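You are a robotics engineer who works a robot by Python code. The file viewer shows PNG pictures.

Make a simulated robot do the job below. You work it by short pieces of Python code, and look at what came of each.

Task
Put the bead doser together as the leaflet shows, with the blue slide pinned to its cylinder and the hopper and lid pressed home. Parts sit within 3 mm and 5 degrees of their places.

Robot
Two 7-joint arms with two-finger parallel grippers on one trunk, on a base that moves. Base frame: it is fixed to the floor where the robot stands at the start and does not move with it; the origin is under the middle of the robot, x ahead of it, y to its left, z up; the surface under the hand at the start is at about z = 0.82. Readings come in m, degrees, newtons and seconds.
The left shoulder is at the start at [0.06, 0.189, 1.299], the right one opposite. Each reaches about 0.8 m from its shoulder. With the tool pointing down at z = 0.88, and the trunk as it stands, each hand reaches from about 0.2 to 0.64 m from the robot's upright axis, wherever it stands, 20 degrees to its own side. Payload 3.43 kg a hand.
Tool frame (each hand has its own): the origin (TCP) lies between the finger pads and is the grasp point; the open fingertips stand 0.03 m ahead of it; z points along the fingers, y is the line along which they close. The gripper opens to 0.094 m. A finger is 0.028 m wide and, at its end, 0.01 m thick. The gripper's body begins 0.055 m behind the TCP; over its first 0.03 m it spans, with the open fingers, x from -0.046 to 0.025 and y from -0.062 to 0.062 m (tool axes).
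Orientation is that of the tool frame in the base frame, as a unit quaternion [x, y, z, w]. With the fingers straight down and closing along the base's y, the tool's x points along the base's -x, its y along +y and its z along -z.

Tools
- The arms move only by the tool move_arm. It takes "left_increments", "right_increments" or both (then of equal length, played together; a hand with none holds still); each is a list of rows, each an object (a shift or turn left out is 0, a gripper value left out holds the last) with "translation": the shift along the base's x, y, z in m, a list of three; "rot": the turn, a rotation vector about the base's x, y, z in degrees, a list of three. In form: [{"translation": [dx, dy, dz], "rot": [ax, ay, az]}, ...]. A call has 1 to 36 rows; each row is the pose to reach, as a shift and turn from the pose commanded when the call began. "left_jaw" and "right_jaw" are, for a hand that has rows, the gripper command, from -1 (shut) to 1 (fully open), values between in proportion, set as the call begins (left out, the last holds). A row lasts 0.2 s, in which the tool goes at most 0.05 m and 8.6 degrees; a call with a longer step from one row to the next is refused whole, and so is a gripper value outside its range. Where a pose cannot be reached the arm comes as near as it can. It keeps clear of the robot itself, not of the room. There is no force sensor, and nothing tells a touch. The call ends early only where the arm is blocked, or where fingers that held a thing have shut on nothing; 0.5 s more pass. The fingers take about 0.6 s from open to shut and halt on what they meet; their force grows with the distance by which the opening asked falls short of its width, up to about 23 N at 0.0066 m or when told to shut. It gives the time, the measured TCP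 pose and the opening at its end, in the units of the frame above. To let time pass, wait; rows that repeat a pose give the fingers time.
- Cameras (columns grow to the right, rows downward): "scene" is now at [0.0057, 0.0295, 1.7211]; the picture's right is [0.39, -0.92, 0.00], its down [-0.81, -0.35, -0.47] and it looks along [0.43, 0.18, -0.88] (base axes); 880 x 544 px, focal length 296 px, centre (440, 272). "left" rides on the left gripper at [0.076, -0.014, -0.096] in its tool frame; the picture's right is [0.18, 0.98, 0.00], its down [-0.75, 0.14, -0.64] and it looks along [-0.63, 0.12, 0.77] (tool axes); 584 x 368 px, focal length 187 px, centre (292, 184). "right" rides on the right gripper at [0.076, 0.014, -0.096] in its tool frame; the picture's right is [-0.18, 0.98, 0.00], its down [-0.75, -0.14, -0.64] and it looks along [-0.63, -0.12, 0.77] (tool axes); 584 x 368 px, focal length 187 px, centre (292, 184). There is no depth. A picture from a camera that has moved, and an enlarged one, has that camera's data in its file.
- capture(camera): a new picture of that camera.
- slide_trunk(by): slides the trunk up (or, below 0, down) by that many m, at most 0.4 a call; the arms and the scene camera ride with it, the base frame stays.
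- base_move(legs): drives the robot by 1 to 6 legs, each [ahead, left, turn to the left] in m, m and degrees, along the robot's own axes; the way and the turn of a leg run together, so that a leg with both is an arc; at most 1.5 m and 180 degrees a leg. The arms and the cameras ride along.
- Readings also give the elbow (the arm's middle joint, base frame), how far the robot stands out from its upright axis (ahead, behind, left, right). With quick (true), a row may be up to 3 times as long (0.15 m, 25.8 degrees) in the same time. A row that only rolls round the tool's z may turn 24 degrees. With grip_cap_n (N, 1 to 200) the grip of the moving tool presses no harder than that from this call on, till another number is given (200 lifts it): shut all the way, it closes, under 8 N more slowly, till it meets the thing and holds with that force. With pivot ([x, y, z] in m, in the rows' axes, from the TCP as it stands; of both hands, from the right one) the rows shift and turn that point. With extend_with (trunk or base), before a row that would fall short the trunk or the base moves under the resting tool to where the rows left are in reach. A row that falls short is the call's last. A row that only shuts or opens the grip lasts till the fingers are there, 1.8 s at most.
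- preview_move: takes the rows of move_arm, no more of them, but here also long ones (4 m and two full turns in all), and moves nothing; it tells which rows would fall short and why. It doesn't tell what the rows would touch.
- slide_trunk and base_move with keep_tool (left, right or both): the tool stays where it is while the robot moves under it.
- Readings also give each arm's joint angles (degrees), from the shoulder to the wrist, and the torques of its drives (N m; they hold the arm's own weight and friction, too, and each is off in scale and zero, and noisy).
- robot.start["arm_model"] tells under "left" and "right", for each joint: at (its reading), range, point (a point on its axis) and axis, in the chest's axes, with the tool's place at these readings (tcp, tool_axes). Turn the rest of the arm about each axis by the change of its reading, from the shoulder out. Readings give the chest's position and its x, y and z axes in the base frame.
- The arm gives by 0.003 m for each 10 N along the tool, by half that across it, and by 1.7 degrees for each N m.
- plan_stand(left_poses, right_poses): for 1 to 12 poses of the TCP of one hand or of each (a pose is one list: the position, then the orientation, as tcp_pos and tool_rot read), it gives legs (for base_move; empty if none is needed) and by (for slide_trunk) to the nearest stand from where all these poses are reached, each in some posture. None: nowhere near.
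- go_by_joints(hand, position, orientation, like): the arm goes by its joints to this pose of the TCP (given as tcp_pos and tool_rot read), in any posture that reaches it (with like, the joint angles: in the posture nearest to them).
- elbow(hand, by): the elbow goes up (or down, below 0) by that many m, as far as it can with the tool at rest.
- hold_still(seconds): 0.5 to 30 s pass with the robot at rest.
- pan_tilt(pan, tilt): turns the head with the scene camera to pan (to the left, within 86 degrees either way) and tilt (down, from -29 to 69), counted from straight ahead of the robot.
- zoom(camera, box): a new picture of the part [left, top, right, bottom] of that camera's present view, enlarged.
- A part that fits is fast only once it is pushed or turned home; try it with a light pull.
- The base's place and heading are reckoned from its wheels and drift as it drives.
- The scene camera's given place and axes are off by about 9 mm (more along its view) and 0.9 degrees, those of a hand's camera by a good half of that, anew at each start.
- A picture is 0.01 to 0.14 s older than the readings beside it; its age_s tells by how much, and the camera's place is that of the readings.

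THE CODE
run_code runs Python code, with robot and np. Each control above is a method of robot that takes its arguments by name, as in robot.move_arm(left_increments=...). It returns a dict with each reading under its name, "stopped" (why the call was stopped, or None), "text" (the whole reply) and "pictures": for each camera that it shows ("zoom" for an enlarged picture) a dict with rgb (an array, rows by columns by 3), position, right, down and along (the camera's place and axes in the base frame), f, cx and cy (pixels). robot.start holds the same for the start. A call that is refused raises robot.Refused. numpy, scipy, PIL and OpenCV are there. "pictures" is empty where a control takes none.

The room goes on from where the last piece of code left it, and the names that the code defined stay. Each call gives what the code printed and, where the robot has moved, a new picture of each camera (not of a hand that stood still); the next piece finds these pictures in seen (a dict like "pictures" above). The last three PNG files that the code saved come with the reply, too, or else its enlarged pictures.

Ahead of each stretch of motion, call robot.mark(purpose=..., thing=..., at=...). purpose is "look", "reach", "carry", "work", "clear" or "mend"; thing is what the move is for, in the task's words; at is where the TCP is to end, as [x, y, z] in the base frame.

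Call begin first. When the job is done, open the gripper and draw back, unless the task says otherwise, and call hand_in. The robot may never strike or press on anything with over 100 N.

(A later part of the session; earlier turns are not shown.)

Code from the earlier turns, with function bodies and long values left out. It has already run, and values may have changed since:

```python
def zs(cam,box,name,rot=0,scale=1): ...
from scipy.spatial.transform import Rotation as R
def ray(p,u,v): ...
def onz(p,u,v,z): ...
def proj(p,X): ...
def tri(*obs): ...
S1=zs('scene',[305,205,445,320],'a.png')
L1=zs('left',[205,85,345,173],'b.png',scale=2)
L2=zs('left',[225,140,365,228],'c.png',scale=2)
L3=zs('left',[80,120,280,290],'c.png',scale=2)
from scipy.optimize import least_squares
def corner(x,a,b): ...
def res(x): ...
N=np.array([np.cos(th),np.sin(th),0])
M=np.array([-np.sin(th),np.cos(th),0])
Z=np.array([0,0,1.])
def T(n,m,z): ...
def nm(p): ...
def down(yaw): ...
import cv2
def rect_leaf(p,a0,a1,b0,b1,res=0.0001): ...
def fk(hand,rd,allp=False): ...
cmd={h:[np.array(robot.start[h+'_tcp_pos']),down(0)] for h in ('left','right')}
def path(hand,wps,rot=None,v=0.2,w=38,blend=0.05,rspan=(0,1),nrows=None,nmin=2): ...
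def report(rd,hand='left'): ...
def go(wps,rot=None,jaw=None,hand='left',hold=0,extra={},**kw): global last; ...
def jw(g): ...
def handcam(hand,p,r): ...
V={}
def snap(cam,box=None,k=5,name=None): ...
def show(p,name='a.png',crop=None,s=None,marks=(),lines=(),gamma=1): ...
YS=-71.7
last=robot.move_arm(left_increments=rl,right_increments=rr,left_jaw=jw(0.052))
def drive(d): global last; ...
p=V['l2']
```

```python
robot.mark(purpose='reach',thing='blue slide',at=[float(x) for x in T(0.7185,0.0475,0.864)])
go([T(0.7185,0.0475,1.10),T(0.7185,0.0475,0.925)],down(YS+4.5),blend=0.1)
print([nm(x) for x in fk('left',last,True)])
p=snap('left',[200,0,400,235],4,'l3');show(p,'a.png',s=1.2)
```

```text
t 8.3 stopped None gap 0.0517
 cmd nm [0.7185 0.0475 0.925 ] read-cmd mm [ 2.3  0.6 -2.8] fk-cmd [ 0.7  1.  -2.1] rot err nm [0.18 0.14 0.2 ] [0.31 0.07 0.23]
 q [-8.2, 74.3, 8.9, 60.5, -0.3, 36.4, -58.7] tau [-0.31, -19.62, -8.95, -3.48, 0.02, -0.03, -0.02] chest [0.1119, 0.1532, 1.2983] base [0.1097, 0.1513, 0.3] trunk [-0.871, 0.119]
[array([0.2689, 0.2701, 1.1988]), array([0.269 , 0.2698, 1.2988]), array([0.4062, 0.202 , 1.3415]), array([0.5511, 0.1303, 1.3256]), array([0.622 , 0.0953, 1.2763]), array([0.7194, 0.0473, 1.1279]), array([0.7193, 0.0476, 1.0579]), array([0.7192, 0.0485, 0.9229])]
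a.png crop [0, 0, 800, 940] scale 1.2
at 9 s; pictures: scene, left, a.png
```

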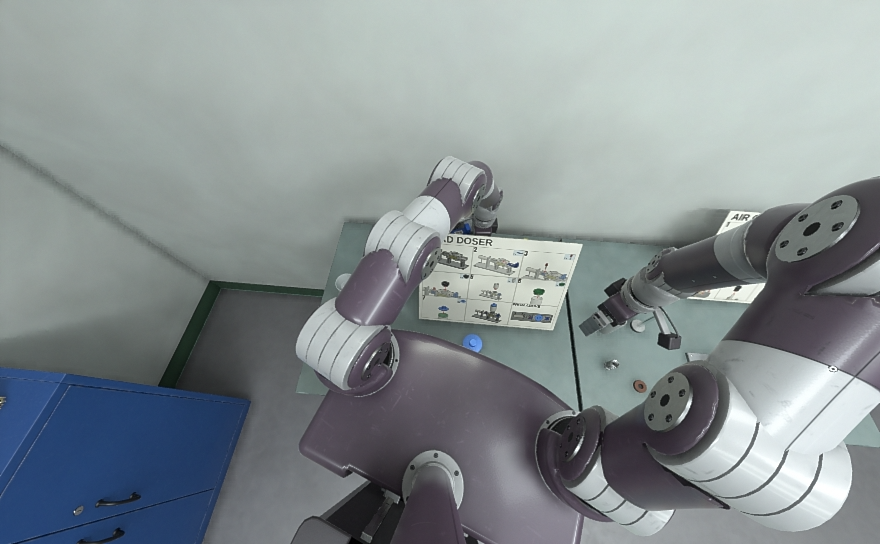

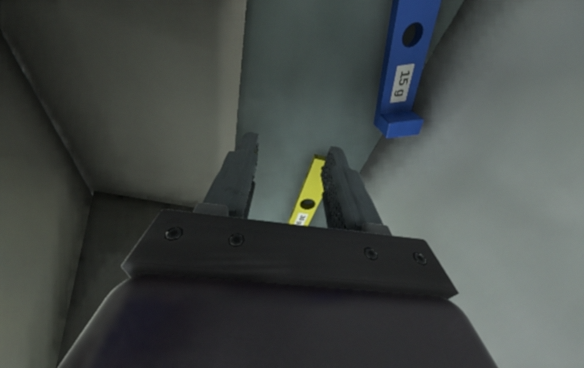

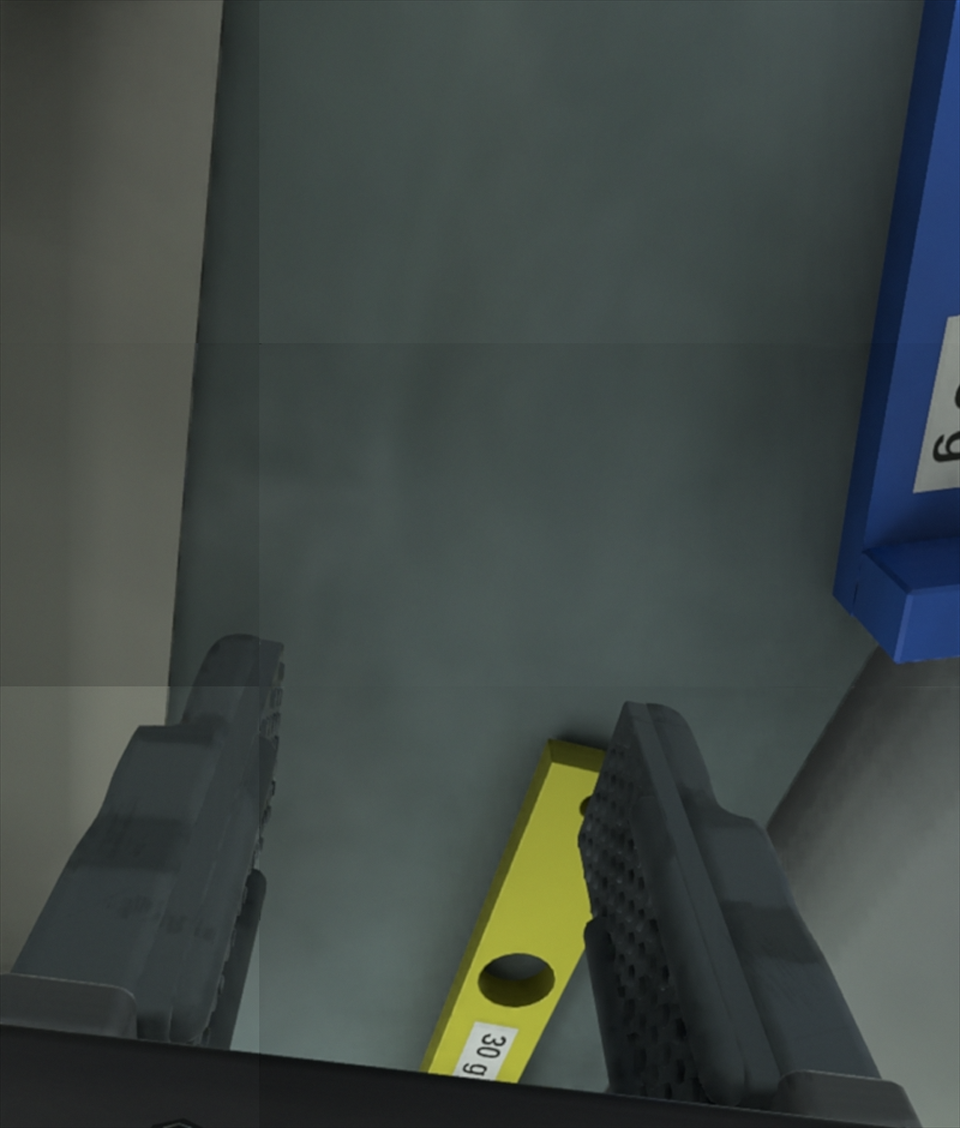

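```python
c=robot.capture(camera='left');print(c['text'])
p=snap('left',[270,0,500,235],4,'l3b');show(p,'a.png',s=1.2)
p=snap('scene',[420,190,540,260],6,'s3');show(p,'b.png',s=2)
```

```text
taken
a.png crop [0, 0, 920, 940] scale 1.2
b.png crop [0, 0, 720, 420] scale 2
at 9 s; pictures: a.png, b.png
```

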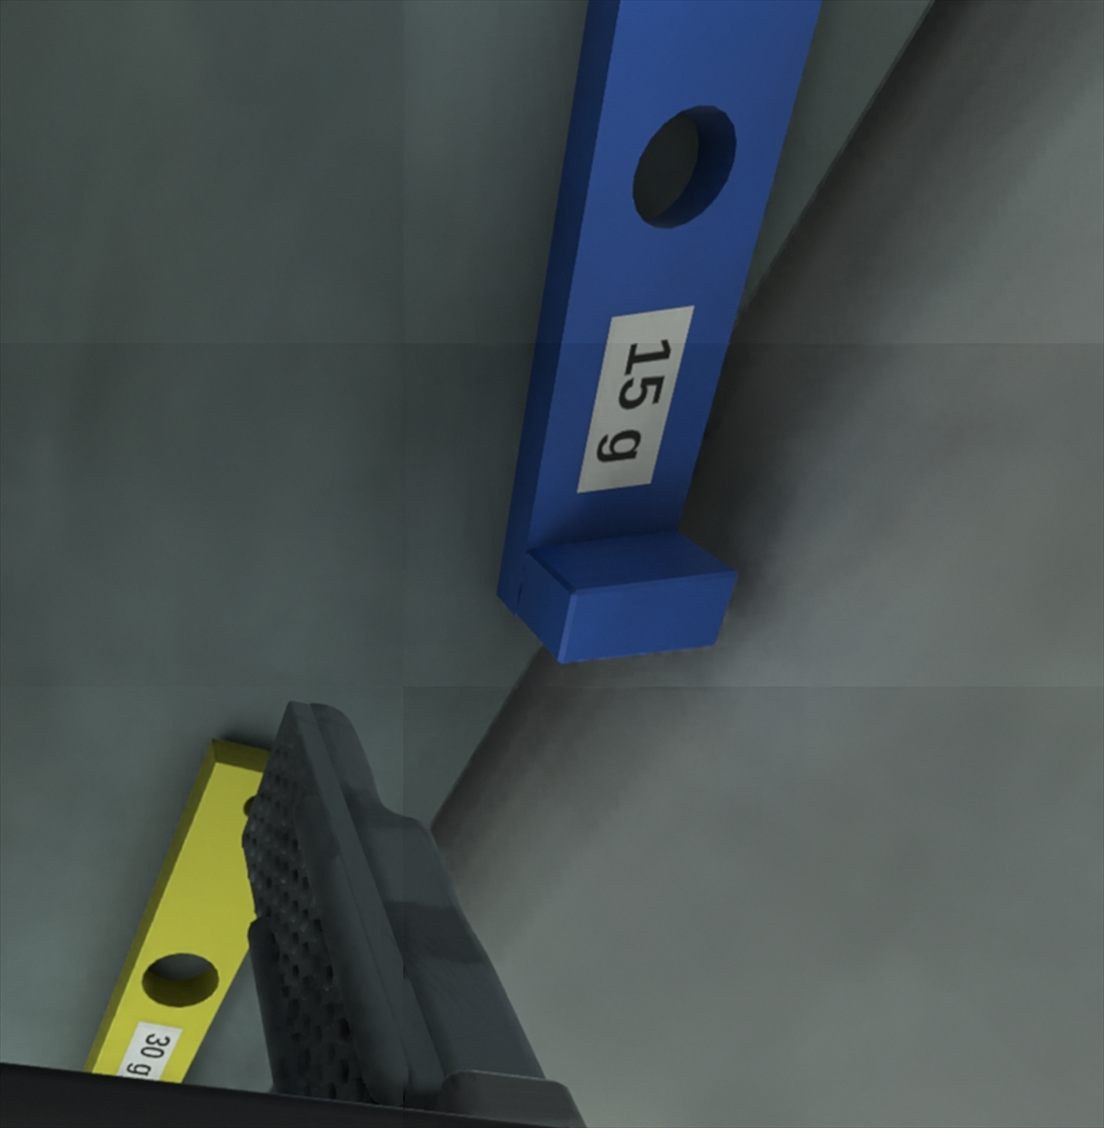

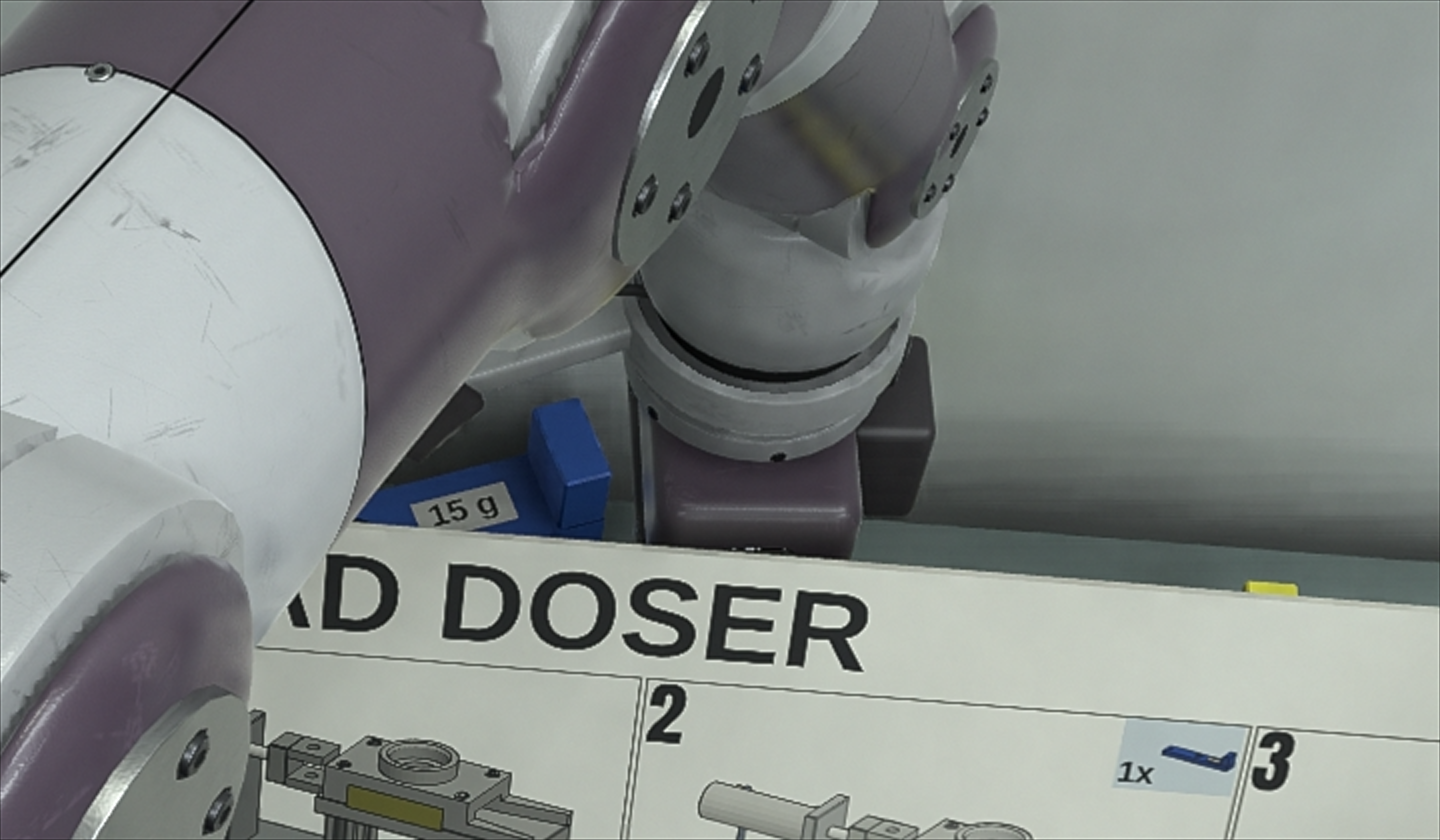

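```python
print(nm(tri((V['l3b'],573/1.2,592/1.2),(V['s3'],567/2,485/2))[0]),nm(tri((V['l3b'],737/1.2,572/1.2),(V['s3'],532/2,408/2))[0]))
last=robot.hold_still(seconds=2.0);report(last)
c=robot.capture(camera='left')
```

```text
[0.781  0.0924 0.8873] [0.7841 0.1054 0.9145]
t 10.8 stopped None gap 0.0517
 cmd nm [0.7185 0.0475 0.925 ] read-cmd mm [ 2.1  0.9 -2.6] fk-cmd [ 0.9  0.7 -1.7] rot err nm [0.18 0.14 0.2 ] [ 0.23 -0.11  0.13]
 q [-8.2, 74.1, 9.0, 60.7, -0.3, 36.1, -58.8] tau [-0.08, -18.93, -9.0, -3.77, 0.03, 0.03, -0.03] chest [0.1119, 0.1531, 1.2982] base [0.1097, 0.1513, 0.3] trunk [-0.871, 0.119]
at 11 s; pictures: scene
```

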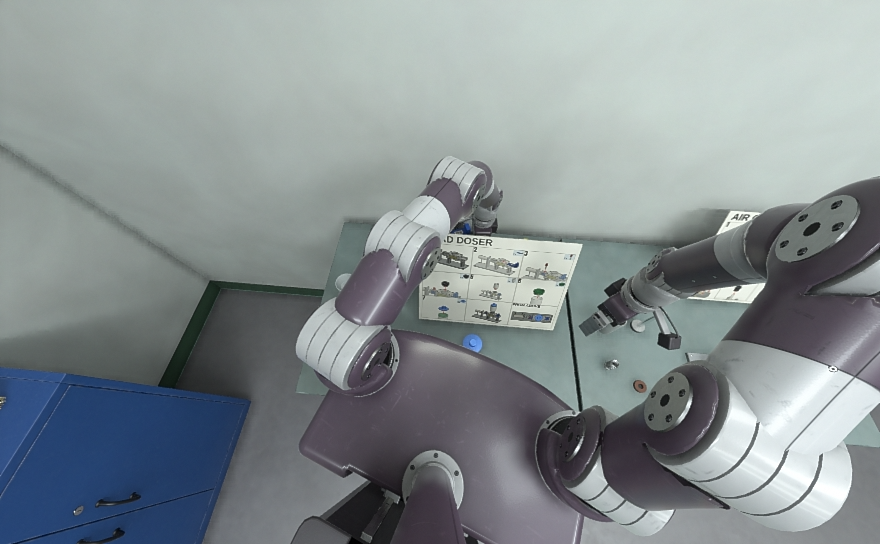

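```python
p=snap('left',[270,0,500,235],4,'l3c');show(p,'a.png',s=1.2)
# slide frame: x toward nose from tail, y across (+ = toward -n when nose is +m), z up from underside
P3=np.array([[0.0145,0.015,0.010],[0.0145,-0.015,0.010],[0.0145,-0.015,0.030],[0.0,-0.015,0.030],[0,0.015,0.030],[0.0145,0.015,0.030],[0,0.015,0],[0.075,0,0.010]])
uv=np.array([[527,551],[678,532],[738,573],[715,644],[561,663],[572,592],[497,595],[685,167]])/1.2
def f_(x): return (proj(p,R.from_rotvec(x[3:]).apply(P3)+x[:3])-uv).ravel()
r=least_squares(f_,list(T(0.8,0.1,0.85))+[0,0,2.2])
print(nm(r.x[:3]),R.from_rotvec(r.x[3:]).as_euler('ZYX',degrees=True),r.fun)
print(proj(V['s3'],R.from_rotvec(r.x[3:]).apply(P3)+r.x[:3])*2)
```

```text
a.png crop [0, 0, 920, 940] scale 1.2
[0.8201 0.0764 0.8249] [131.5818  -1.3359   2.7195] [ 1.4311  2.3598  0.5472 -1.1674 -1.5848 -3.6033 -2.0172 -2.8528 -2.8816
  0.4893  0.1321  1.3686  2.1309  5.0154  2.1408 -0.6525]
[[587.8014 528.4114]
 [552.1778 454.7355]
 [557.5696 412.1381]
 [602.3807 400.56  ]
 [639.1897 474.5132]
 [593.845  486.4208]
 [629.1421 537.143 ]
 [382.5417 540.5047]]
at 11 s; pictures: a.png
```

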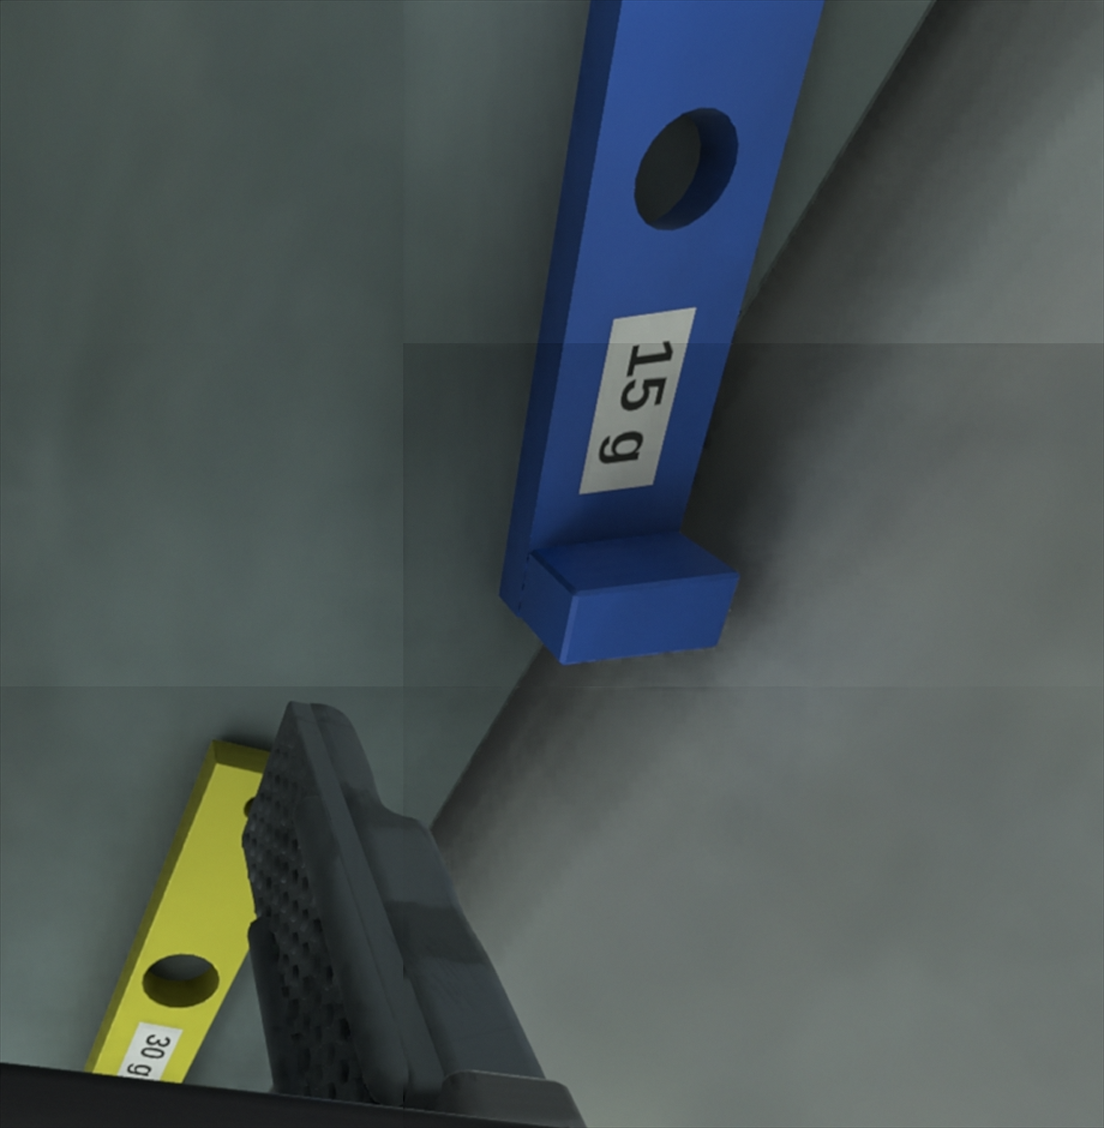

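```python
p=snap('scene',[150,205,400,400],5,'s3w');show(p,'a.png',s=1)
p=snap('scene',[560,200,780,320],6,'s3r');show(p,'b.png',s=1)
p=snap('right',[0,60,280,300],4,'r3w');show(p,'c.png',s=1)
```

```text
a.png crop [0, 0, 1250, 975] scale 1
b.png crop [0, 0, 1320, 720] scale 1
c.png crop [0, 0, 1120, 960] scale 1
at 11 s; pictures: a.png, b.png, c.png
```

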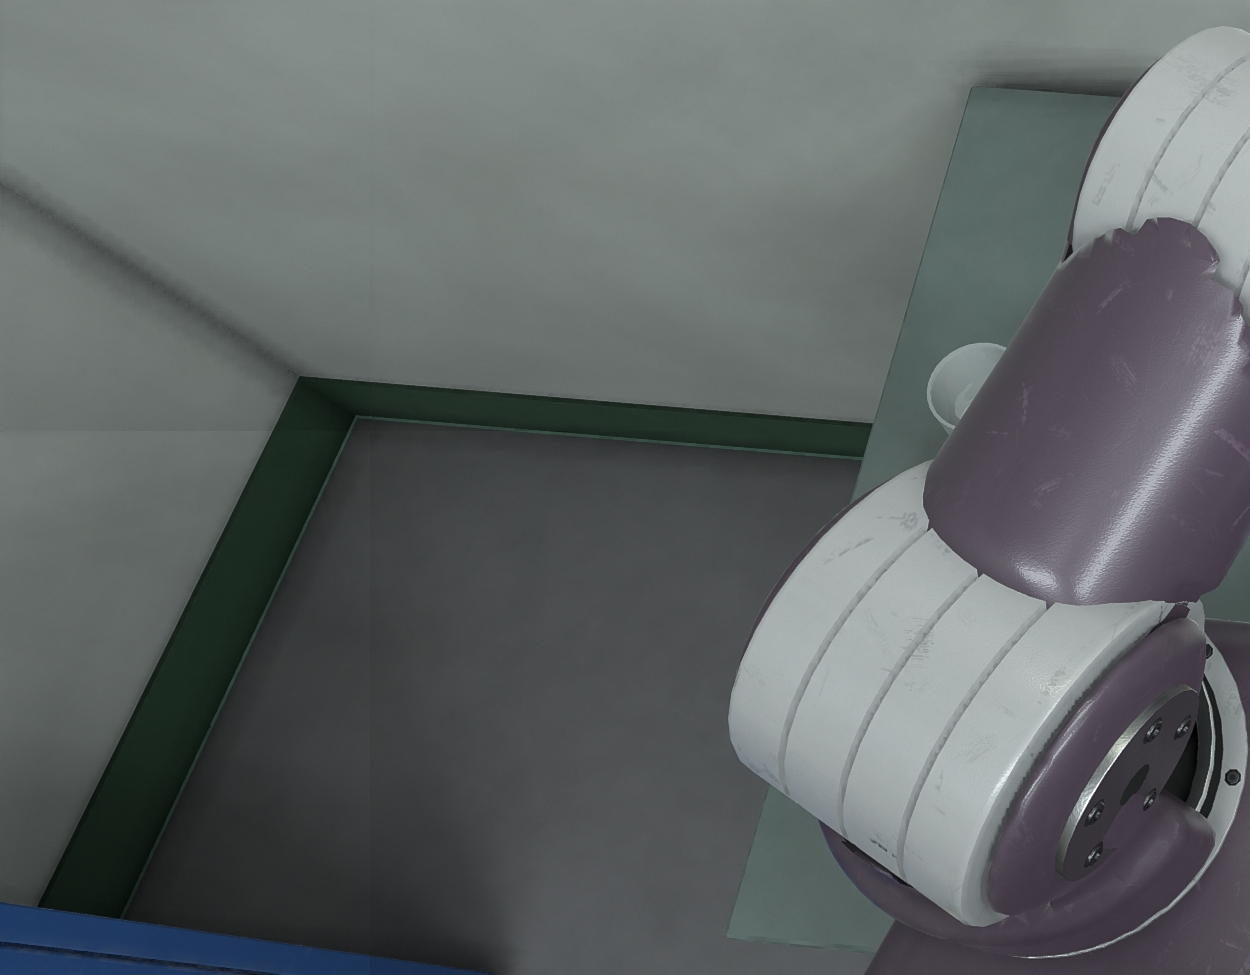

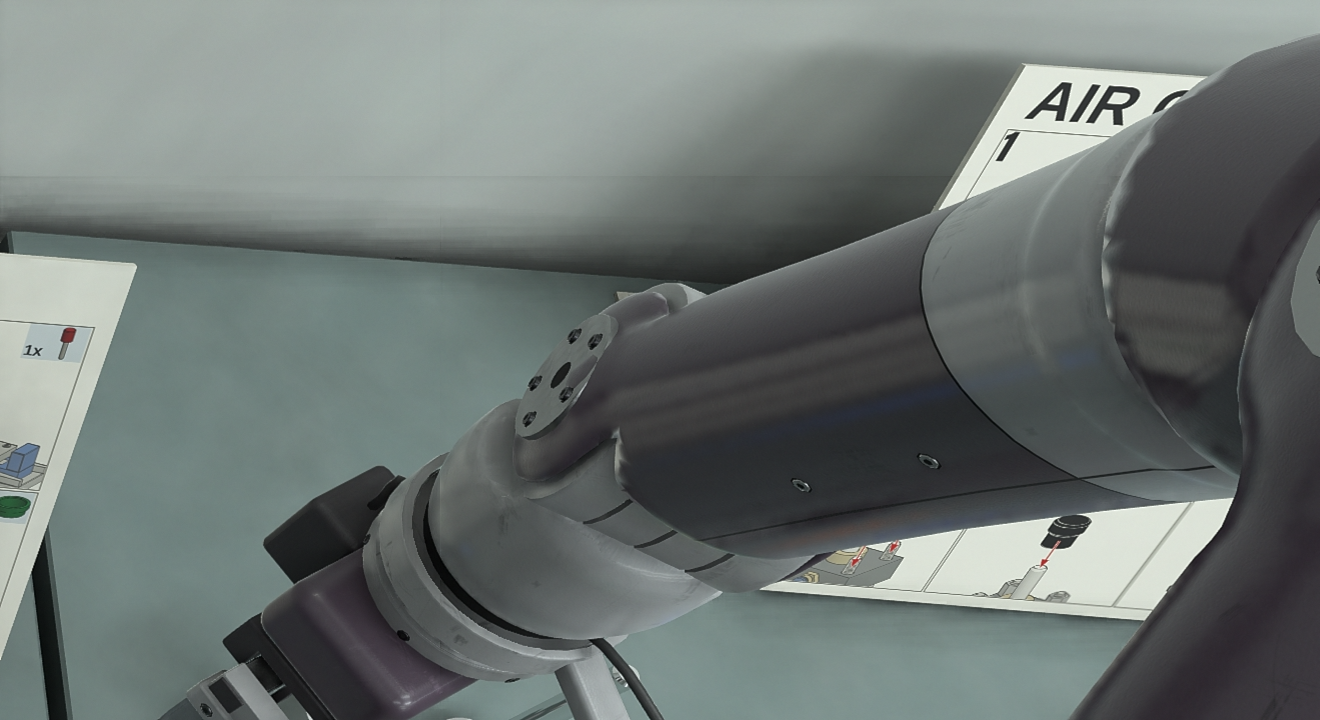

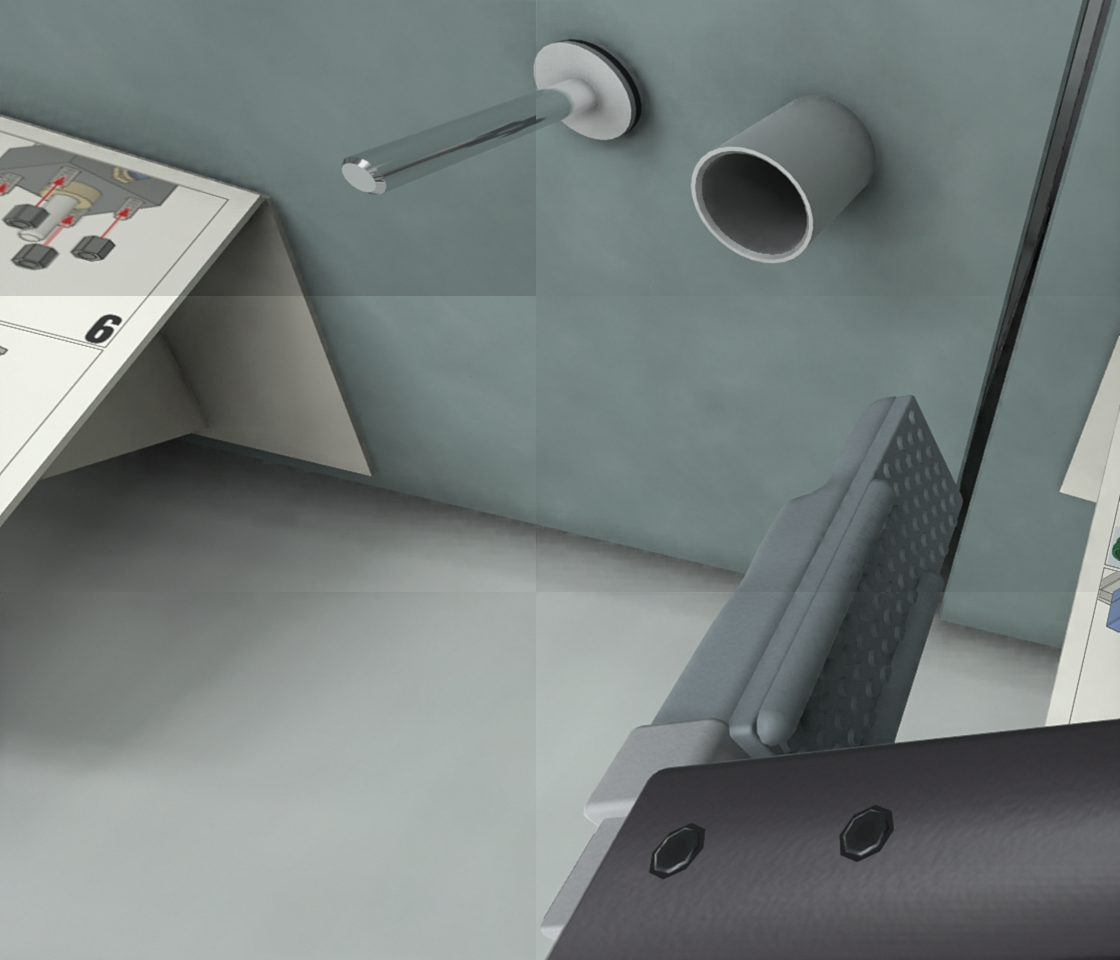

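```python
TM=np.array([N,M,Z])  # rows: nm = TM@p
class Lazy(dict):
    used=None
    def __getitem__(s,k):
        if s.used is not None: s.used.add(k)
        return dict.__getitem__(s,k)
PAR=Lazy();PRI={};OBS={}
def par(name,val,sig,reset=False):
    val=np.atleast_1d(np.array(val,float))
    if name not in PAR or reset: PAR[name]=val.copy()
    PRI[name]=(val.copy(),np.ones_like(val)*np.array(sig,float))
def rod(v): return cv2.Rodrigues(np.radians(np.array(v,float)))[0]
def rz(a):
    c,s=np.cos(np.radians(a)),np.sin(np.radians(a));return np.array([[c,-s,0],[s,c,0],[0,0,1.]])
# all in table axes, mm and degrees
for c in ('left','right'): par('mount_'+c,[0]*6,[3,3,4,.33,.33,.33])
par('mount_scene',[0]*6,[5,5,8,.55,.55,.55])
par('stand0',[0,0,0],[1e-3,1e-3,1e-4]);par('stand1',[0,0,0],[4,4,.4])
MNT={}
for h,s in (('left',-1),('right',1)):
    a=np.array([-0.63,-0.1165*s,0.768]);a/=np.linalg.norm(a);rr=np.array([-0.1820*s,0.9833,0]);rr-=a*(rr@a);rr/=np.linalg.norm(rr)
    MNT[h]=(np.array([76,14*s,-96.]),np.array([rr,np.cross(a,rr),a]).T)
VW={}
def addview(name,stand,rest=None,p=None):
    if p is not None: V[name]=p
    p=V[name];rest=rest or name;cam=p['cam']
    if rest not in VW:
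        Rc=TM@np.array([p['right'],p['down'],p['along']]).T;Rc=R.from_matrix(Rc).as_matrix();pc=TM@np.array(p['position'])*1000
        if cam=='scene':
            VW[rest]=dict(R=Rc,p=pc,cam=cam,stand=stand);par('n_'+rest,[0]*6,[1,1,1,.1,.1,.1])
        else:
            rd=p['rd'];R1=Rc@MNT[cam][1].T;p1=pc-R1@MNT[cam][0]
            p2=TM@np.array(rd[cam+'_tcp_pos'])*1000;R2=TM@R.from_quat(rd[cam+'_tool_rot']).as_matrix()
            f,fr=fk(cam,rd)
            print(name,'cam-tcp',(p1-p2).round(1),R.from_matrix(R1@R2.T).as_rotvec(degrees=True).round(2),'fk-tcp',(TM@f*1000-p2).round(1),'cmd-tcp',(TM@p['cmd'][0]*1000-p2).round(1),R.from_matrix(TM@p['cmd'][1].as_matrix()@R2.T).as_rotvec(degrees=True).round(2))
            VW[rest]=dict(R=R.from_matrix([R1,R2]).mean().as_matrix(),p=(p1+p2)/2,cam=cam,stand=stand,cmd=p['cmd']);par('n_'+rest,[0]*6,[.8,.8,.8,.1,.1,.1])
    p['rest']=rest
def toolpose(rest):
    w=VW[rest];n=PAR['n_'+rest];s=PAR['stand%d'%w['stand']];S=rz(s[2])
    return S@rod(n[3:])@w['R'],S@(w['p']+n[:3])+[s[0],s[1],0]
def campose(name):
    rest=V[name]['rest'];Rt,pt=toolpose(rest);cam=VW[rest]['cam'];m=PAR['mount_'+cam]
    if cam!='scene': pt=pt+Rt@MNT[cam][0];Rt=Rt@MNT[cam][1]
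    return Rt@rod(m[3:]),pt+Rt@m[:3]
def pj(name,X):
    Rc,pc=campose(name);p=V[name];d=(np.array(X,float)-pc)@Rc
    return np.stack([p['cx']+p['f']*d[...,0]/d[...,2],p['cy']+p['f']*d[...,1]/d[...,2]],-1)
def bray(name,u,v):
    Rc,pc=campose(name);p=V[name];return pc,Rc@np.array([(u-p['cx'])/p['f'],(v-p['cy'])/p['f'],1])
def bz(name,u,v,z,ax=2):
    o,d=bray(name,u,v);return o+d*(z-o[ax])/d[ax]
def btri(*obs):
    A=np.zeros((3,3));b=np.zeros(3);rs=[]
    for nme,u,v in obs:
        o,d=bray(nme,u,v);d/=np.linalg.norm(d);Q=np.eye(3)-np.outer(d,d);A+=Q;b+=Q@o;rs.append((o,Q))
    X=np.linalg.solve(A,b);return X.round(2),[round(float(np.linalg.norm(Q@(X-o))),2) for o,Q in rs]
G={}
def free(name,val): par(name,val,50);G[name]=lambda:PAR[name]
def op(view,sc=1,sig=1.5,**pts):
    for k,uv in pts.items():
        OBS[view,k]=(lambda k=k,uv=np.array(uv)/sc:(pj(view,G[k]())-uv)/sig)
def ol(view,a,b,uvs,sc=1,sig=1.5):
    uvs=np.array(uvs)/sc
    def f():
        Rc,pc=campose(view);p=V[view];nn=np.cross(G[a]()-pc,G[b]()-pc)@Rc;nn/=np.hypot(nn[0],nn[1])
        return ((uvs[:,0]-p['cx'])*nn[0]+(uvs[:,1]-p['cy'])*nn[1]+p['f']*nn[2])/sig
    OBS[view,a+'-'+b]=f
def solve(it=6,verbose=True):
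    global COV,IDX
    IDX={};n=0
    for k in PAR: IDX[k]=slice(n,n+len(PAR[k]));n+=len(PAR[k])
    for i in range(it):
        H=np.zeros((n,n));g=np.zeros(n);rs={}
        for k,(m,s) in PRI.items():
            ii=np.arange(n)[IDX[k]];H[ii,ii]+=1/s**2;g[ii]+=(PAR[k]-m)/s**2
        for key,f in OBS.items():
            PAR.used=set();r0=np.ravel(f());us=list(PAR.used);PAR.used=None;rs[key]=r0
            J=[];ii=[]
            for k in us:
                x=PAR[k]
                for j in range(len(x)):
                    x[j]+=1e-4;J.append((np.ravel(f())-r0)/1e-4);x[j]-=1e-4;ii.append(IDX[k].start+j)
            J=np.array(J);w=1/np.maximum(1,np.abs(r0)/1.5) if i>0 else np.ones_like(r0)
            H[np.ix_(ii,ii)]+=(J*w)@J.T;g[ii]+=(J*w)@r0
        d=np.linalg.solve(H,-g)
        for k in IDX: PAR[k]=PAR[k]+d[IDX[k]]
        if np.abs(d).max()<0.01: break
    COV=np.linalg.inv(H)
    if verbose:
        print('rms',np.sqrt(np.mean(np.concatenate(list(rs.values()))**2)).round(2),'bad',{k:np.abs(v).max().round(1) for k,v in rs.items() if len(v) and np.sqrt(np.mean(v**2))>1.6})
def pp(*ks):
    for k in ks: print(k,PAR[k].round(2),'+-',np.sqrt(np.diag(COV)[IDX[k]]).round(2))
S1.update(cam='scene',rd=robot.start)
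addview('l0',0);addview('s0',0);addview('S1',0,'s0',S1);addview('l1',0);addview('r1',0);addview('s1',0)
addview('l2',1);addview('r2',1);addview('s2',1);addview('l3c',1);addview('s3',1);addview('s3w',1,'s3');addview('s3r',1,'s3');addview('r3w',1)
par('tz',820,6);par('tab',[822,222,0],[20,20,3])
for k,i,m in (('tfa',0,-300),('tfb',0,300),('tna',1,-300),('tnb',1,300)): G[k]=lambda i=i,m=m:rz(PAR['tab'][2])@[PAR['tab'][i],m,PAR['tz'][0]]
par('wall',850,100)
for k,m in (('wa',-300),('wb',300)): G[k]=lambda m=m:rz(PAR['tab'][2])@[PAR['wall'][0],m,0]
par('dos',[365,265,0],[20,20,4])
def D(a,b,c): d=PAR['dos'];return np.stack(np.broadcast_arrays(a,b,c),-1)@rz(d[2]).T+[d[0],d[1],PAR['tz'][0]]
par('hs',[19,37,100],[2,2,10]);par('ps',[31,-86,192,7],[2,3,4,2]);par('clev',[65,95],[2,10])
for k,a,b in (('hs_nr',-1,-1),('hs_fr',1,-1),('hs_nl',-1,1),('hs_fl',1,1)): G[k]=lambda a=a,b=b:D(a*PAR['hs'][0],b*PAR['hs'][1],PAR['hs'][2])
for k,a,b in (('pl_nr',-1,1),('pl_fr',1,1),('pl_nl',-1,2),('pl_fl',1,2)): G[k]=lambda a=a,b=b:D(a*PAR['ps'][0],PAR['ps'][b],PAR['ps'][3])
G['clev']=lambda:D(0,*PAR['clev'])
free('pin',[510,376,880]);free('hr',[510,346,828]);free('hl',[510,470,828]);free('knob',[402,43,845]);free('yh',[773,5,830]);free('yb',[773,-60,830])
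par('leaf',[468,220,824,0,60],[20,20,20,3,3])
def LF(a,b): l=PAR['leaf'];t=np.radians(l[4]);return l[:3]+rz(l[3])@[b*np.cos(t),-a,b*np.sin(t)]
par('lfa',[0,140,280,420],[1e-3,5,5,3]);par('lfb',[0,8,91,174,257,297],[1e-3,9,9,9,9,3])
for i in range(4):
    for j in range(6): G['g%d%d'%(i,j)]=lambda i=i,j=j:LF(PAR['lfa'][i],PAR['lfb'][j])
# slide: length, hole, big hole, tab thickness, half width, thickness, tab top
par('sd',[150,140,75,14.5,15,10,30],[2,2,2,1,.5,1,2])
SP={'nn':lambda d:(-d[4],d[0],d[5]),'nf':lambda d:(d[4],d[0],d[5]),'h':lambda d:(0,d[1],d[5]),'b':lambda d:(0,d[2],d[5]),
'rn':lambda d:(-d[4],d[3],d[5]),'rf':lambda d:(d[4],d[3],d[5]),'tfn':lambda d:(-d[4],d[3],d[6]),'tff':lambda d:(d[4],d[3],d[6]),'tbn':lambda d:(-d[4],0,d[6]),'tbf':lambda d:(d[4],0,d[6]),'un':lambda d:(-d[4],0,0)}
par('lab',[7,25,55],2)
for k,a,b in (('l1n',-1,1),('l1f',1,1),('l2n',-1,2),('l2f',1,2)): SP[k]=lambda d,a=a,b=b:(a*PAR['lab'][0],PAR['lab'][b],d[5]+0.1)
def slide_on_table(nme,val):
    par(nme,val,[30,30,10])
    for k,f in SP.items(): G[nme+k]=lambda f=f:rz(PAR[nme][2])@f(PAR['sd'])+[PAR[nme][0],PAR[nme][1],PAR['tz'][0]]
slide_on_table('A',[719,40,4.5]);slide_on_table('B',[820,76,23])
op('l0',pl_nr=(84,187),pl_nl=(740.5,86),hs_nr=(154.5,282),hs_fr=(188.5,373.5),hs_nl=(350,254),hs_fl=(373.5,348),clev=(436,286.5),hr=(536.5,484.5),hl=(800,452.5),pin=(600,524),Ah=(315,763),g00=(265,425))
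op('S1',hs_nr=(461,420),hs_fr=(472,366),pl_nr=(552,492),pl_fr=(564,408),pin=(304,213),hr=(361,245),g00=(521,324),knob=(752,415))
op('r1',sig=2,pl_nr=(431,390),pl_fr=(318,480),pl_nl=(834,534),hs_nr=(632,580),hs_fr=(545,632),hs_nl=(756,619),clev=(742,649.5),pin=(459,750))
op('r2',sig=2,pl_nr=(481,558),pl_fr=(351,680),pl_nl=(879,753),hs_nr=(721,726),hs_fr=(612,802),hs_nl=(843,783),hs_fl=(732,854),clev=(817,832),pin=(472,1003),g00=(294,803),knob=(146,597))
op('l1',knob=(341.5,111.5),yh=(1025,353),yb=(970,467),g14=(940,146),g13=(729,106),g12=(595,83),g11=(503,66),g23=(640,512),g21=(483,378))
op('s1',knob=(363,677),g14=(341,118),g13=(333.5,284),g12=(327,436),g11=(321.5,571),g23=(598,303),g22=(578,454),g21=(561,589),g24=(620,137),g35=(931,95),g30=(814,620),pl_fr=(125,668),pl_nr=(109,775))
op('s2',g05=(60,67),g35=(1030,141),g30=(855,659),g00=(51,589),g14=(376,155),g13=(357.5,320),g12=(340,469),g11=(325,602),g23=(644.5,343),g22=(611,492),g21=(582,624),g24=(682,179),knob=(374.5,729))
op('l2',knob=(324,387),Ah=(1104.5,150.5),Ab=(1077.5,347.5),Ann=(1069.5,110),Anf=(1149.5,121),Atbn=(1023,543),Atbf=(1087,550),yh=(1141,619.5),yb=(1109,733),Al2n=(1053.5,400),Al2f=(1086.5,403.5),Al1n=(1045,473.5),Al1f=(1076.5,477))
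op('l3c',sc=1.2,yb=(181,981),Bb=(686.5,169),Bl2n=(613,319),Bl2f=(696.5,307),Bl1n=(579.5,494),Bl1f=(653,484.5),Bun=(499,596))
op('l3c',sc=1.2,sig=3,Btff=(740,574),Btbf=(717,646),Btbn=(562,665),Btfn=(574,593),Brn=(529,552))
op('s3',sc=2,Btfn=(567,486),Btbn=(611,476),Btbf=(578,398),Btff=(532,409),Bl1f=(501,481),Bl1n=(518,517),Bl2f=(410,505))
ol('l1','tfa','tfb',[(1302,0),(1082,400),(912,716)],sig=3);ol('l2','tfa','tfb',[(1452,0),(1112,985)],sig=2);ol('l3c','tfa','tfb',[(936,0),(430,826)],sc=1.2,sig=2)
ol('s2','tfa','tfb',[(0,43),(885,107)]);ol('s3w','tfa','tfb',[(975,86),(1118,97)]);ol('s3r','tfa','tfb',[(15,231),(725,284)]);ol('r3w','tfa','tfb',[(742,573),(1058,648)],sig=2)
ol('s3w','wa','wb',[(357,418),(862,460)])
ol('s3w','tna','tnb',[(730,938),(875,951)],sig=3)
solve()
pp('mount_left','mount_right','mount_scene','stand1','tz','tab','wall','dos','hs','ps','clev','pin','knob','leaf','lfa','lfb','sd','lab','A','B')
print([bz('s3w',872,423,z) for z in (100,120,150)],[bz('s3w',301,376,z) for z in (100,120,150)],bz('s3w',357,418,0))
```

```text
l0 cam-tcp [-0.9 -1.3  1.8] [-0.04 -0.02  0.2 ] fk-tcp [-2.5 -1.7  1.2] cmd-tcp [0. 0. 0.] [0.   0.   0.11]
l1 cam-tcp [-1.1  0.1  2. ] [-0.08  0.02 -0.06] fk-tcp [-0.9  0.6  2.3] cmd-tcp [ 1.8  1.6 -1. ] [-0.09 -0.07 -0.25]
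r1 cam-tcp [-0.2  1.5 -0.7] [ 0.14 -0.11 -0.16] fk-tcp [-2.2  1.6  1.1] cmd-tcp [ 1.4  3.6 -2. ] [0.09 0.24 0.05]
l2 cam-tcp [-0.5 -0.3 -0.9] [-0.04 -0.07  0.23] fk-tcp [-1.  -1.4  2.1] cmd-tcp [ 0.9 -0.2 -1.2] [-0.25 -0.04 -0.25]
r2 cam-tcp [-1.2 -0.6  0.6] [ 0.08 -0.09 -0.19] fk-tcp [-2.5 -0.6  0.8] cmd-tcp [0. 0. 0.] [-0.03  0.23 -0.16]
l3c cam-tcp [-0.   1.4  1.7] [-0.09 -0.17  0.14] fk-tcp [-1.3 -0.1  0.9] cmd-tcp [-2.1 -0.9  2.6] [-0.18 -0.14 -0.2 ]
r3w cam-tcp [ 0.1 -0.3 -1.1] [ 0.17 -0.04 -0.07] fk-tcp [-1.7 -0.5  0. ] cmd-tcp [-2.5 -1.6  0.2] [ 0.1   0.13 -0.16]
rms 0.35 bad {}
mount_left [-0.13 -0.23 -1.18  0.09  0.03  0.02] +- [1.68 1.94 2.16 0.13 0.17 0.18]
mount_right [ 1.86 -3.69 -3.06  0.1   0.12 -0.12] +- [1.85 2.05 2.57 0.18 0.17 0.17]
mount_scene [ 3.31 -1.62  0.91 -0.14  0.33 -0.64] +- [2.49 2.83 2.93 0.16 0.16 0.19]
stand1 [-1.08 -2.52  0.17] +- [1.04 1.46 0.11]
tz [822.09] +- [2.6]
tab [821.98 226.06   0.67] +- [2.27 2.03 0.24]
wall [834.53] +- [3.97]
dos [372.15 260.88   0.64] +- [1.58 1.48 0.22]
hs [19.04 37.04 92.29] +- [0.19 0.26 1.2 ]
ps [ 30.97 -86.04 190.41   7.79] +- [0.26 0.55 0.9  1.26]
clev [64.81 87.76] +- [0.59 1.29]
pin [519.68 375.94 867.89] +- [2.16 2.04 2.79]
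knob [404.29  44.79 845.76] +- [1.41 1.37 2.71]
leaf [468.03 216.51 825.76   0.45  59.87] +- [1.71 1.65 2.71 0.23 0.27]
lfa [  0.   142.58 276.98 419.44] +- [0.   0.63 0.97 1.43]
lfb [ -0.     7.4   93.63 181.1  267.85 298.57] +- [0.   0.68 0.74 0.92 1.14 1.22]
sd [149.61 139.48  74.82  14.23  14.95  10.73  33.41] +- [0.7  0.71 0.54 0.4  0.19 0.69 0.72]
lab [ 7.1  24.68 54.61] +- [0.15 0.35 0.42]
A [717.89  42.45   4.68] +- [2.02 2.31 0.31]
B [819.69  76.8   22.75] +- [2.27 2.8  0.4 ]
[array([833.6273, 870.6517, 100.    ]), array([825.4322, 861.501 , 120.    ]), array([813.1395, 847.775 , 150.    ])] [array([ 825.6931, 1571.6218,  100.    ]), array([ 817.5959, 1553.8224,  120.    ]), array([ 805.4501, 1527.1234,  150.    ])] [ 816.4461 1563.926     0.    ]
at 11 s; pictures: none, as the robot has not moved
```

```python
def btool(name,u,v,val,ax):
    o,d=bray(name,u,v);Rt,pt=toolpose(V[name]['rest']);o=Rt.T@(o-pt);d=Rt.T@d
    return o+d*(val-o[ax])/d[ax]
def ptool(name,X):
    Rt,pt=toolpose(V[name]['rest']);return pj(name,np.array(X,float)@Rt.T+pt)
p=snap('left',[195,115,395,245],6,'l3f');addview('l3f',1,'l3c')
fullp=dict(robot.capture(camera='left')['pictures']['left'],cam='left');addview('l3full',1,'l3c',fullp)
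for uv in [(161,210),(428,238),(121,266),(458,293),(58,367),(498,367),(105,295),(470,322)]: print(uv,btool('l3full',*uv,25,0))
g=51.7/2
show(p,'a.png',s=1.2,gamma=0.6,marks=ptool('l3f',[[x,y,z] for x in (14,-14) for y in (g,-g) for z in (30,0)]))
q=snap('right',[150,120,450,260],5,'r3f');addview('r3f',1,'r3w');g=47
show(q,'b.png',s=1,gamma=0.8,marks=ptool('r3f',[[x,y,z] for x in (14,-14) for y in (g,-g) for z in (30,0)]))
```

```text
(161, 210) [ 25.     -47.5782 -55.7543]
(428, 238) [ 25.      49.0264 -54.3496]
(121, 266) [ 25.     -47.502  -74.2217]
(458, 293) [ 25.      46.9155 -74.1251]
(58, 367) [ 25.     -46.0503 -92.0698]
(498, 367) [ 25.      45.0742 -90.412 ]
(105, 295) [ 25.     -46.5748 -80.6807]
(470, 322) [ 25.      44.8781 -81.5612]
a.png crop [0, 0, 1200, 780] scale 1.2
b.png crop [0, 0, 1500, 700] scale 1
at 11 s; pictures: a.png, b.png
```

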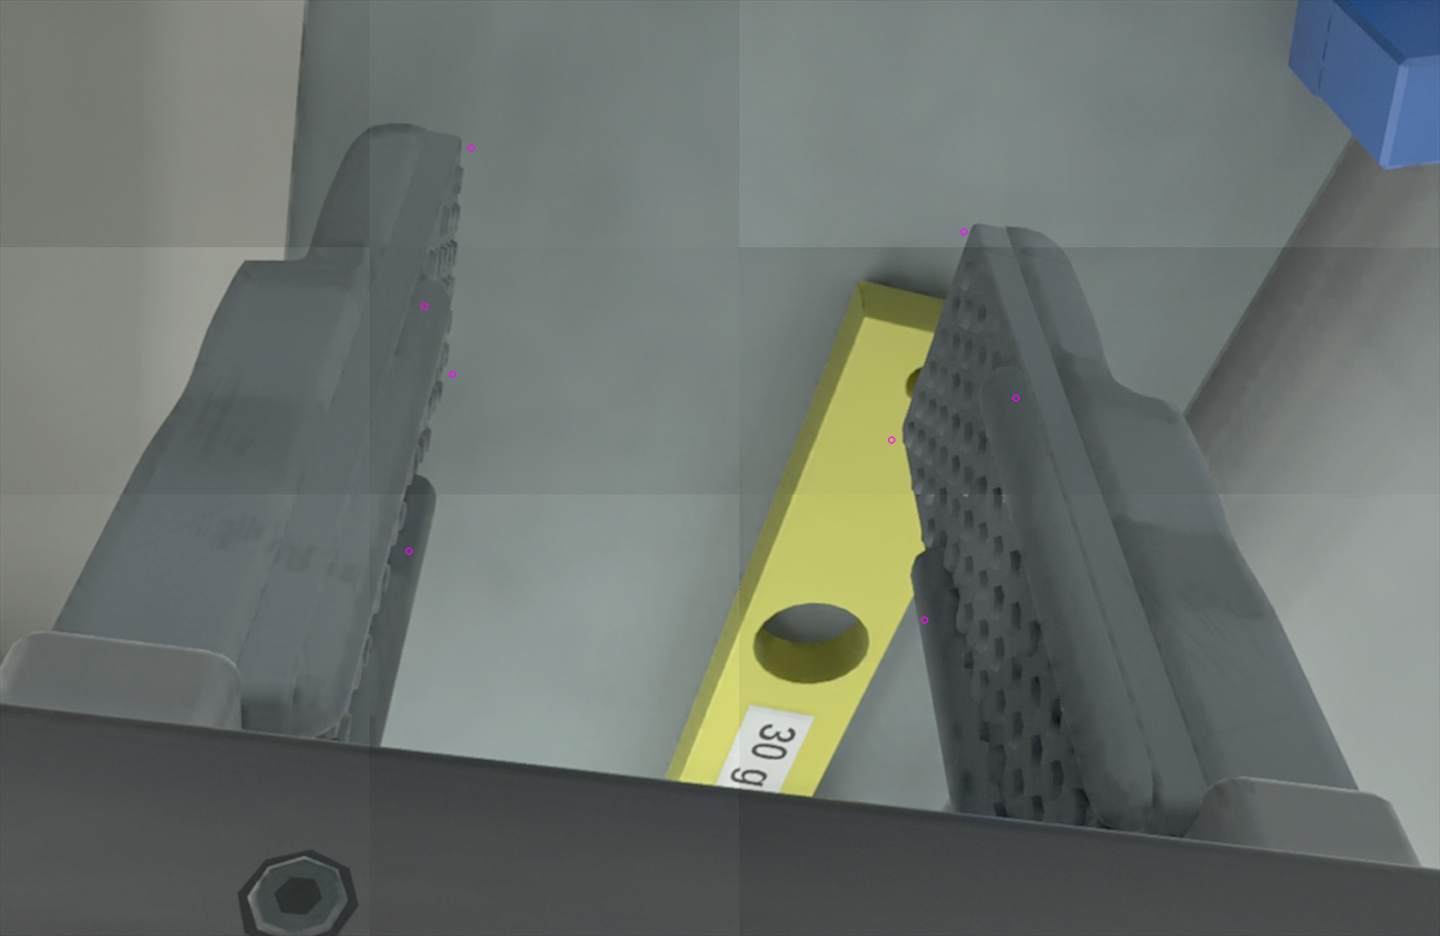

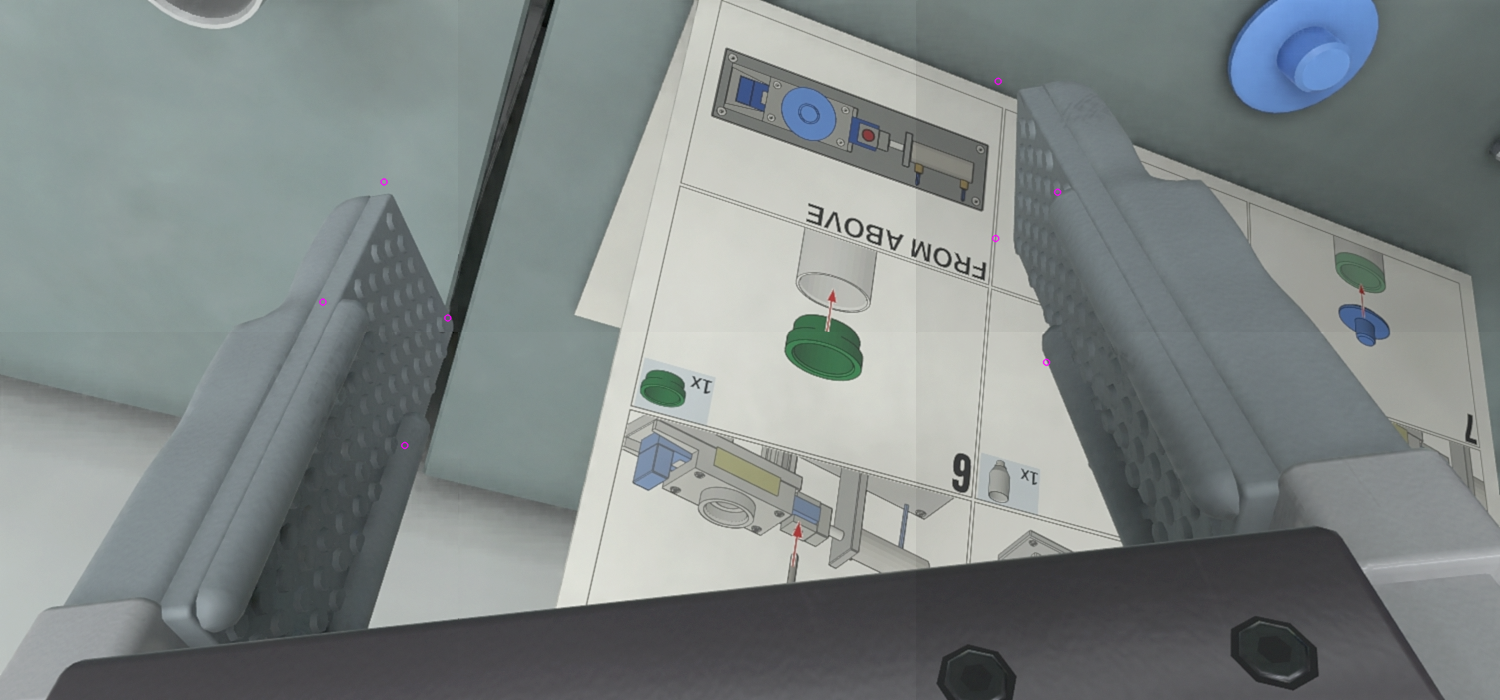

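```python
par('ft',[14,1,30],[.3,1,.6]);par('bs',[26,19,38,-63],[1,3,3,3])
def pjt(view,X):
    p=V[view];cam=p['cam'];m=PAR['mount_'+cam];Rc=MNT[cam][1];pc=MNT[cam][0]+Rc@m[:3];d=(np.array(X,float)-pc)@(Rc@rod(m[3:]))
    return np.stack([p['cx']+p['f']*d[...,0]/d[...,2],p['cy']+p['f']*d[...,1]/d[...,2]],-1)
def otip(view,gap,sx,sy,uv,sc=1,sig=2):
    OBS[view,'tip%d%d'%(sx,sy)]=lambda:(pjt(view,[sx*PAR['ft'][0],sy*(gap/2+PAR['ft'][1]),PAR['ft'][2]])-np.array(uv)/sc)/sig
def oscr(view,sy,i,uv,sc=1,sig=2):
    OBS[view,'scr%d%d'%(sy,i)]=lambda:(pjt(view,[PAR['bs'][0],sy*PAR['bs'][i],PAR['bs'][3]])-np.array(uv)/sc)/sig
for k,p in (('L1',L1),('L2',L2),('L3',L3)): p['cam']='left';addview(k,0,'l0',p)
otip('l3f',51.7,1,-1,(461,137),1.2);otip('l3f',51.7,1,1,(974,224),1.2);otip('l3f',51.7,-1,1,(903,430),1.2)
otip('r3f',93.9,1,-1,(390,194));otip('r3f',93.9,-1,-1,(451,325));otip('r3f',93.9,1,1,(1019,90));otip('r3f',93.9,-1,1,(1015,248),sig=3)
otip('L1',94.1,1,-1,(196,362),2);otip('L2',94.1,1,1,(1101,90),2);otip('L2',94.1,-1,1,(996,318),2)
oscr('l3f',-1,1,(298,896),1.2);oscr('l1',-1,2,(136,933));oscr('r3f',1,1,(977,679));oscr('r3f',1,2,(1274,652))
oscr('l3full',1,1,(371.3,254.5),sig=.8);oscr('l3full',1,2,(419.7,258.7),sig=.8)
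solve();pp('mount_left','mount_right','ft','bs','tz','tab','wall','B','sd')
def B2(x): return TM.T@np.array(x,float)/1000
def cn(hand='left'): return TM@cmd[hand][0]*1000
Rt,pt=toolpose('l3c');print('true-cmd',pt-cn())
b=PAR['B'];gp=rz(b[2])@[0,130,0]+[b[0],b[1],PAR['tz'][0]];print(gp)
print(robot.preview_move(left_increments=path('left',[B2(gp+[0,0,90]),B2(gp+[0,0,32])],down(YS+b[2])))['text'])
```

```text
rms 0.37 bad {}
mount_left [ 0.02  0.7   0.05  0.07 -0.05  0.03] +- [0.26 0.47 1.04 0.11 0.11 0.09]
mount_right [-0.18 -5.06 -2.41  0.11  0.16 -0.05] +- [0.27 0.48 1.04 0.12 0.09 0.1 ]
ft [13.73  0.96 30.  ] +- [0.14 0.28 0.57]
bs [ 25.08  21.4   38.88 -64.3 ] +- [0.61 0.3  0.53 0.84]
tz [821.28] +- [1.55]
tab [822.67 226.42   0.58] +- [1.36 1.88 0.17]
wall [834.61] +- [3.52]
B [820.53  75.2   22.67] +- [1.33 1.65 0.36]
sd [149.73 139.59  74.89  14.25  14.96  10.75  33.47] +- [0.66 0.67 0.51 0.4  0.19 0.69 0.71]
true-cmd [ 1.0284  1.4736 -2.0978]
[770.4218 195.1512 821.2803]
every row is in reach
at 11 s; pictures: scene
```

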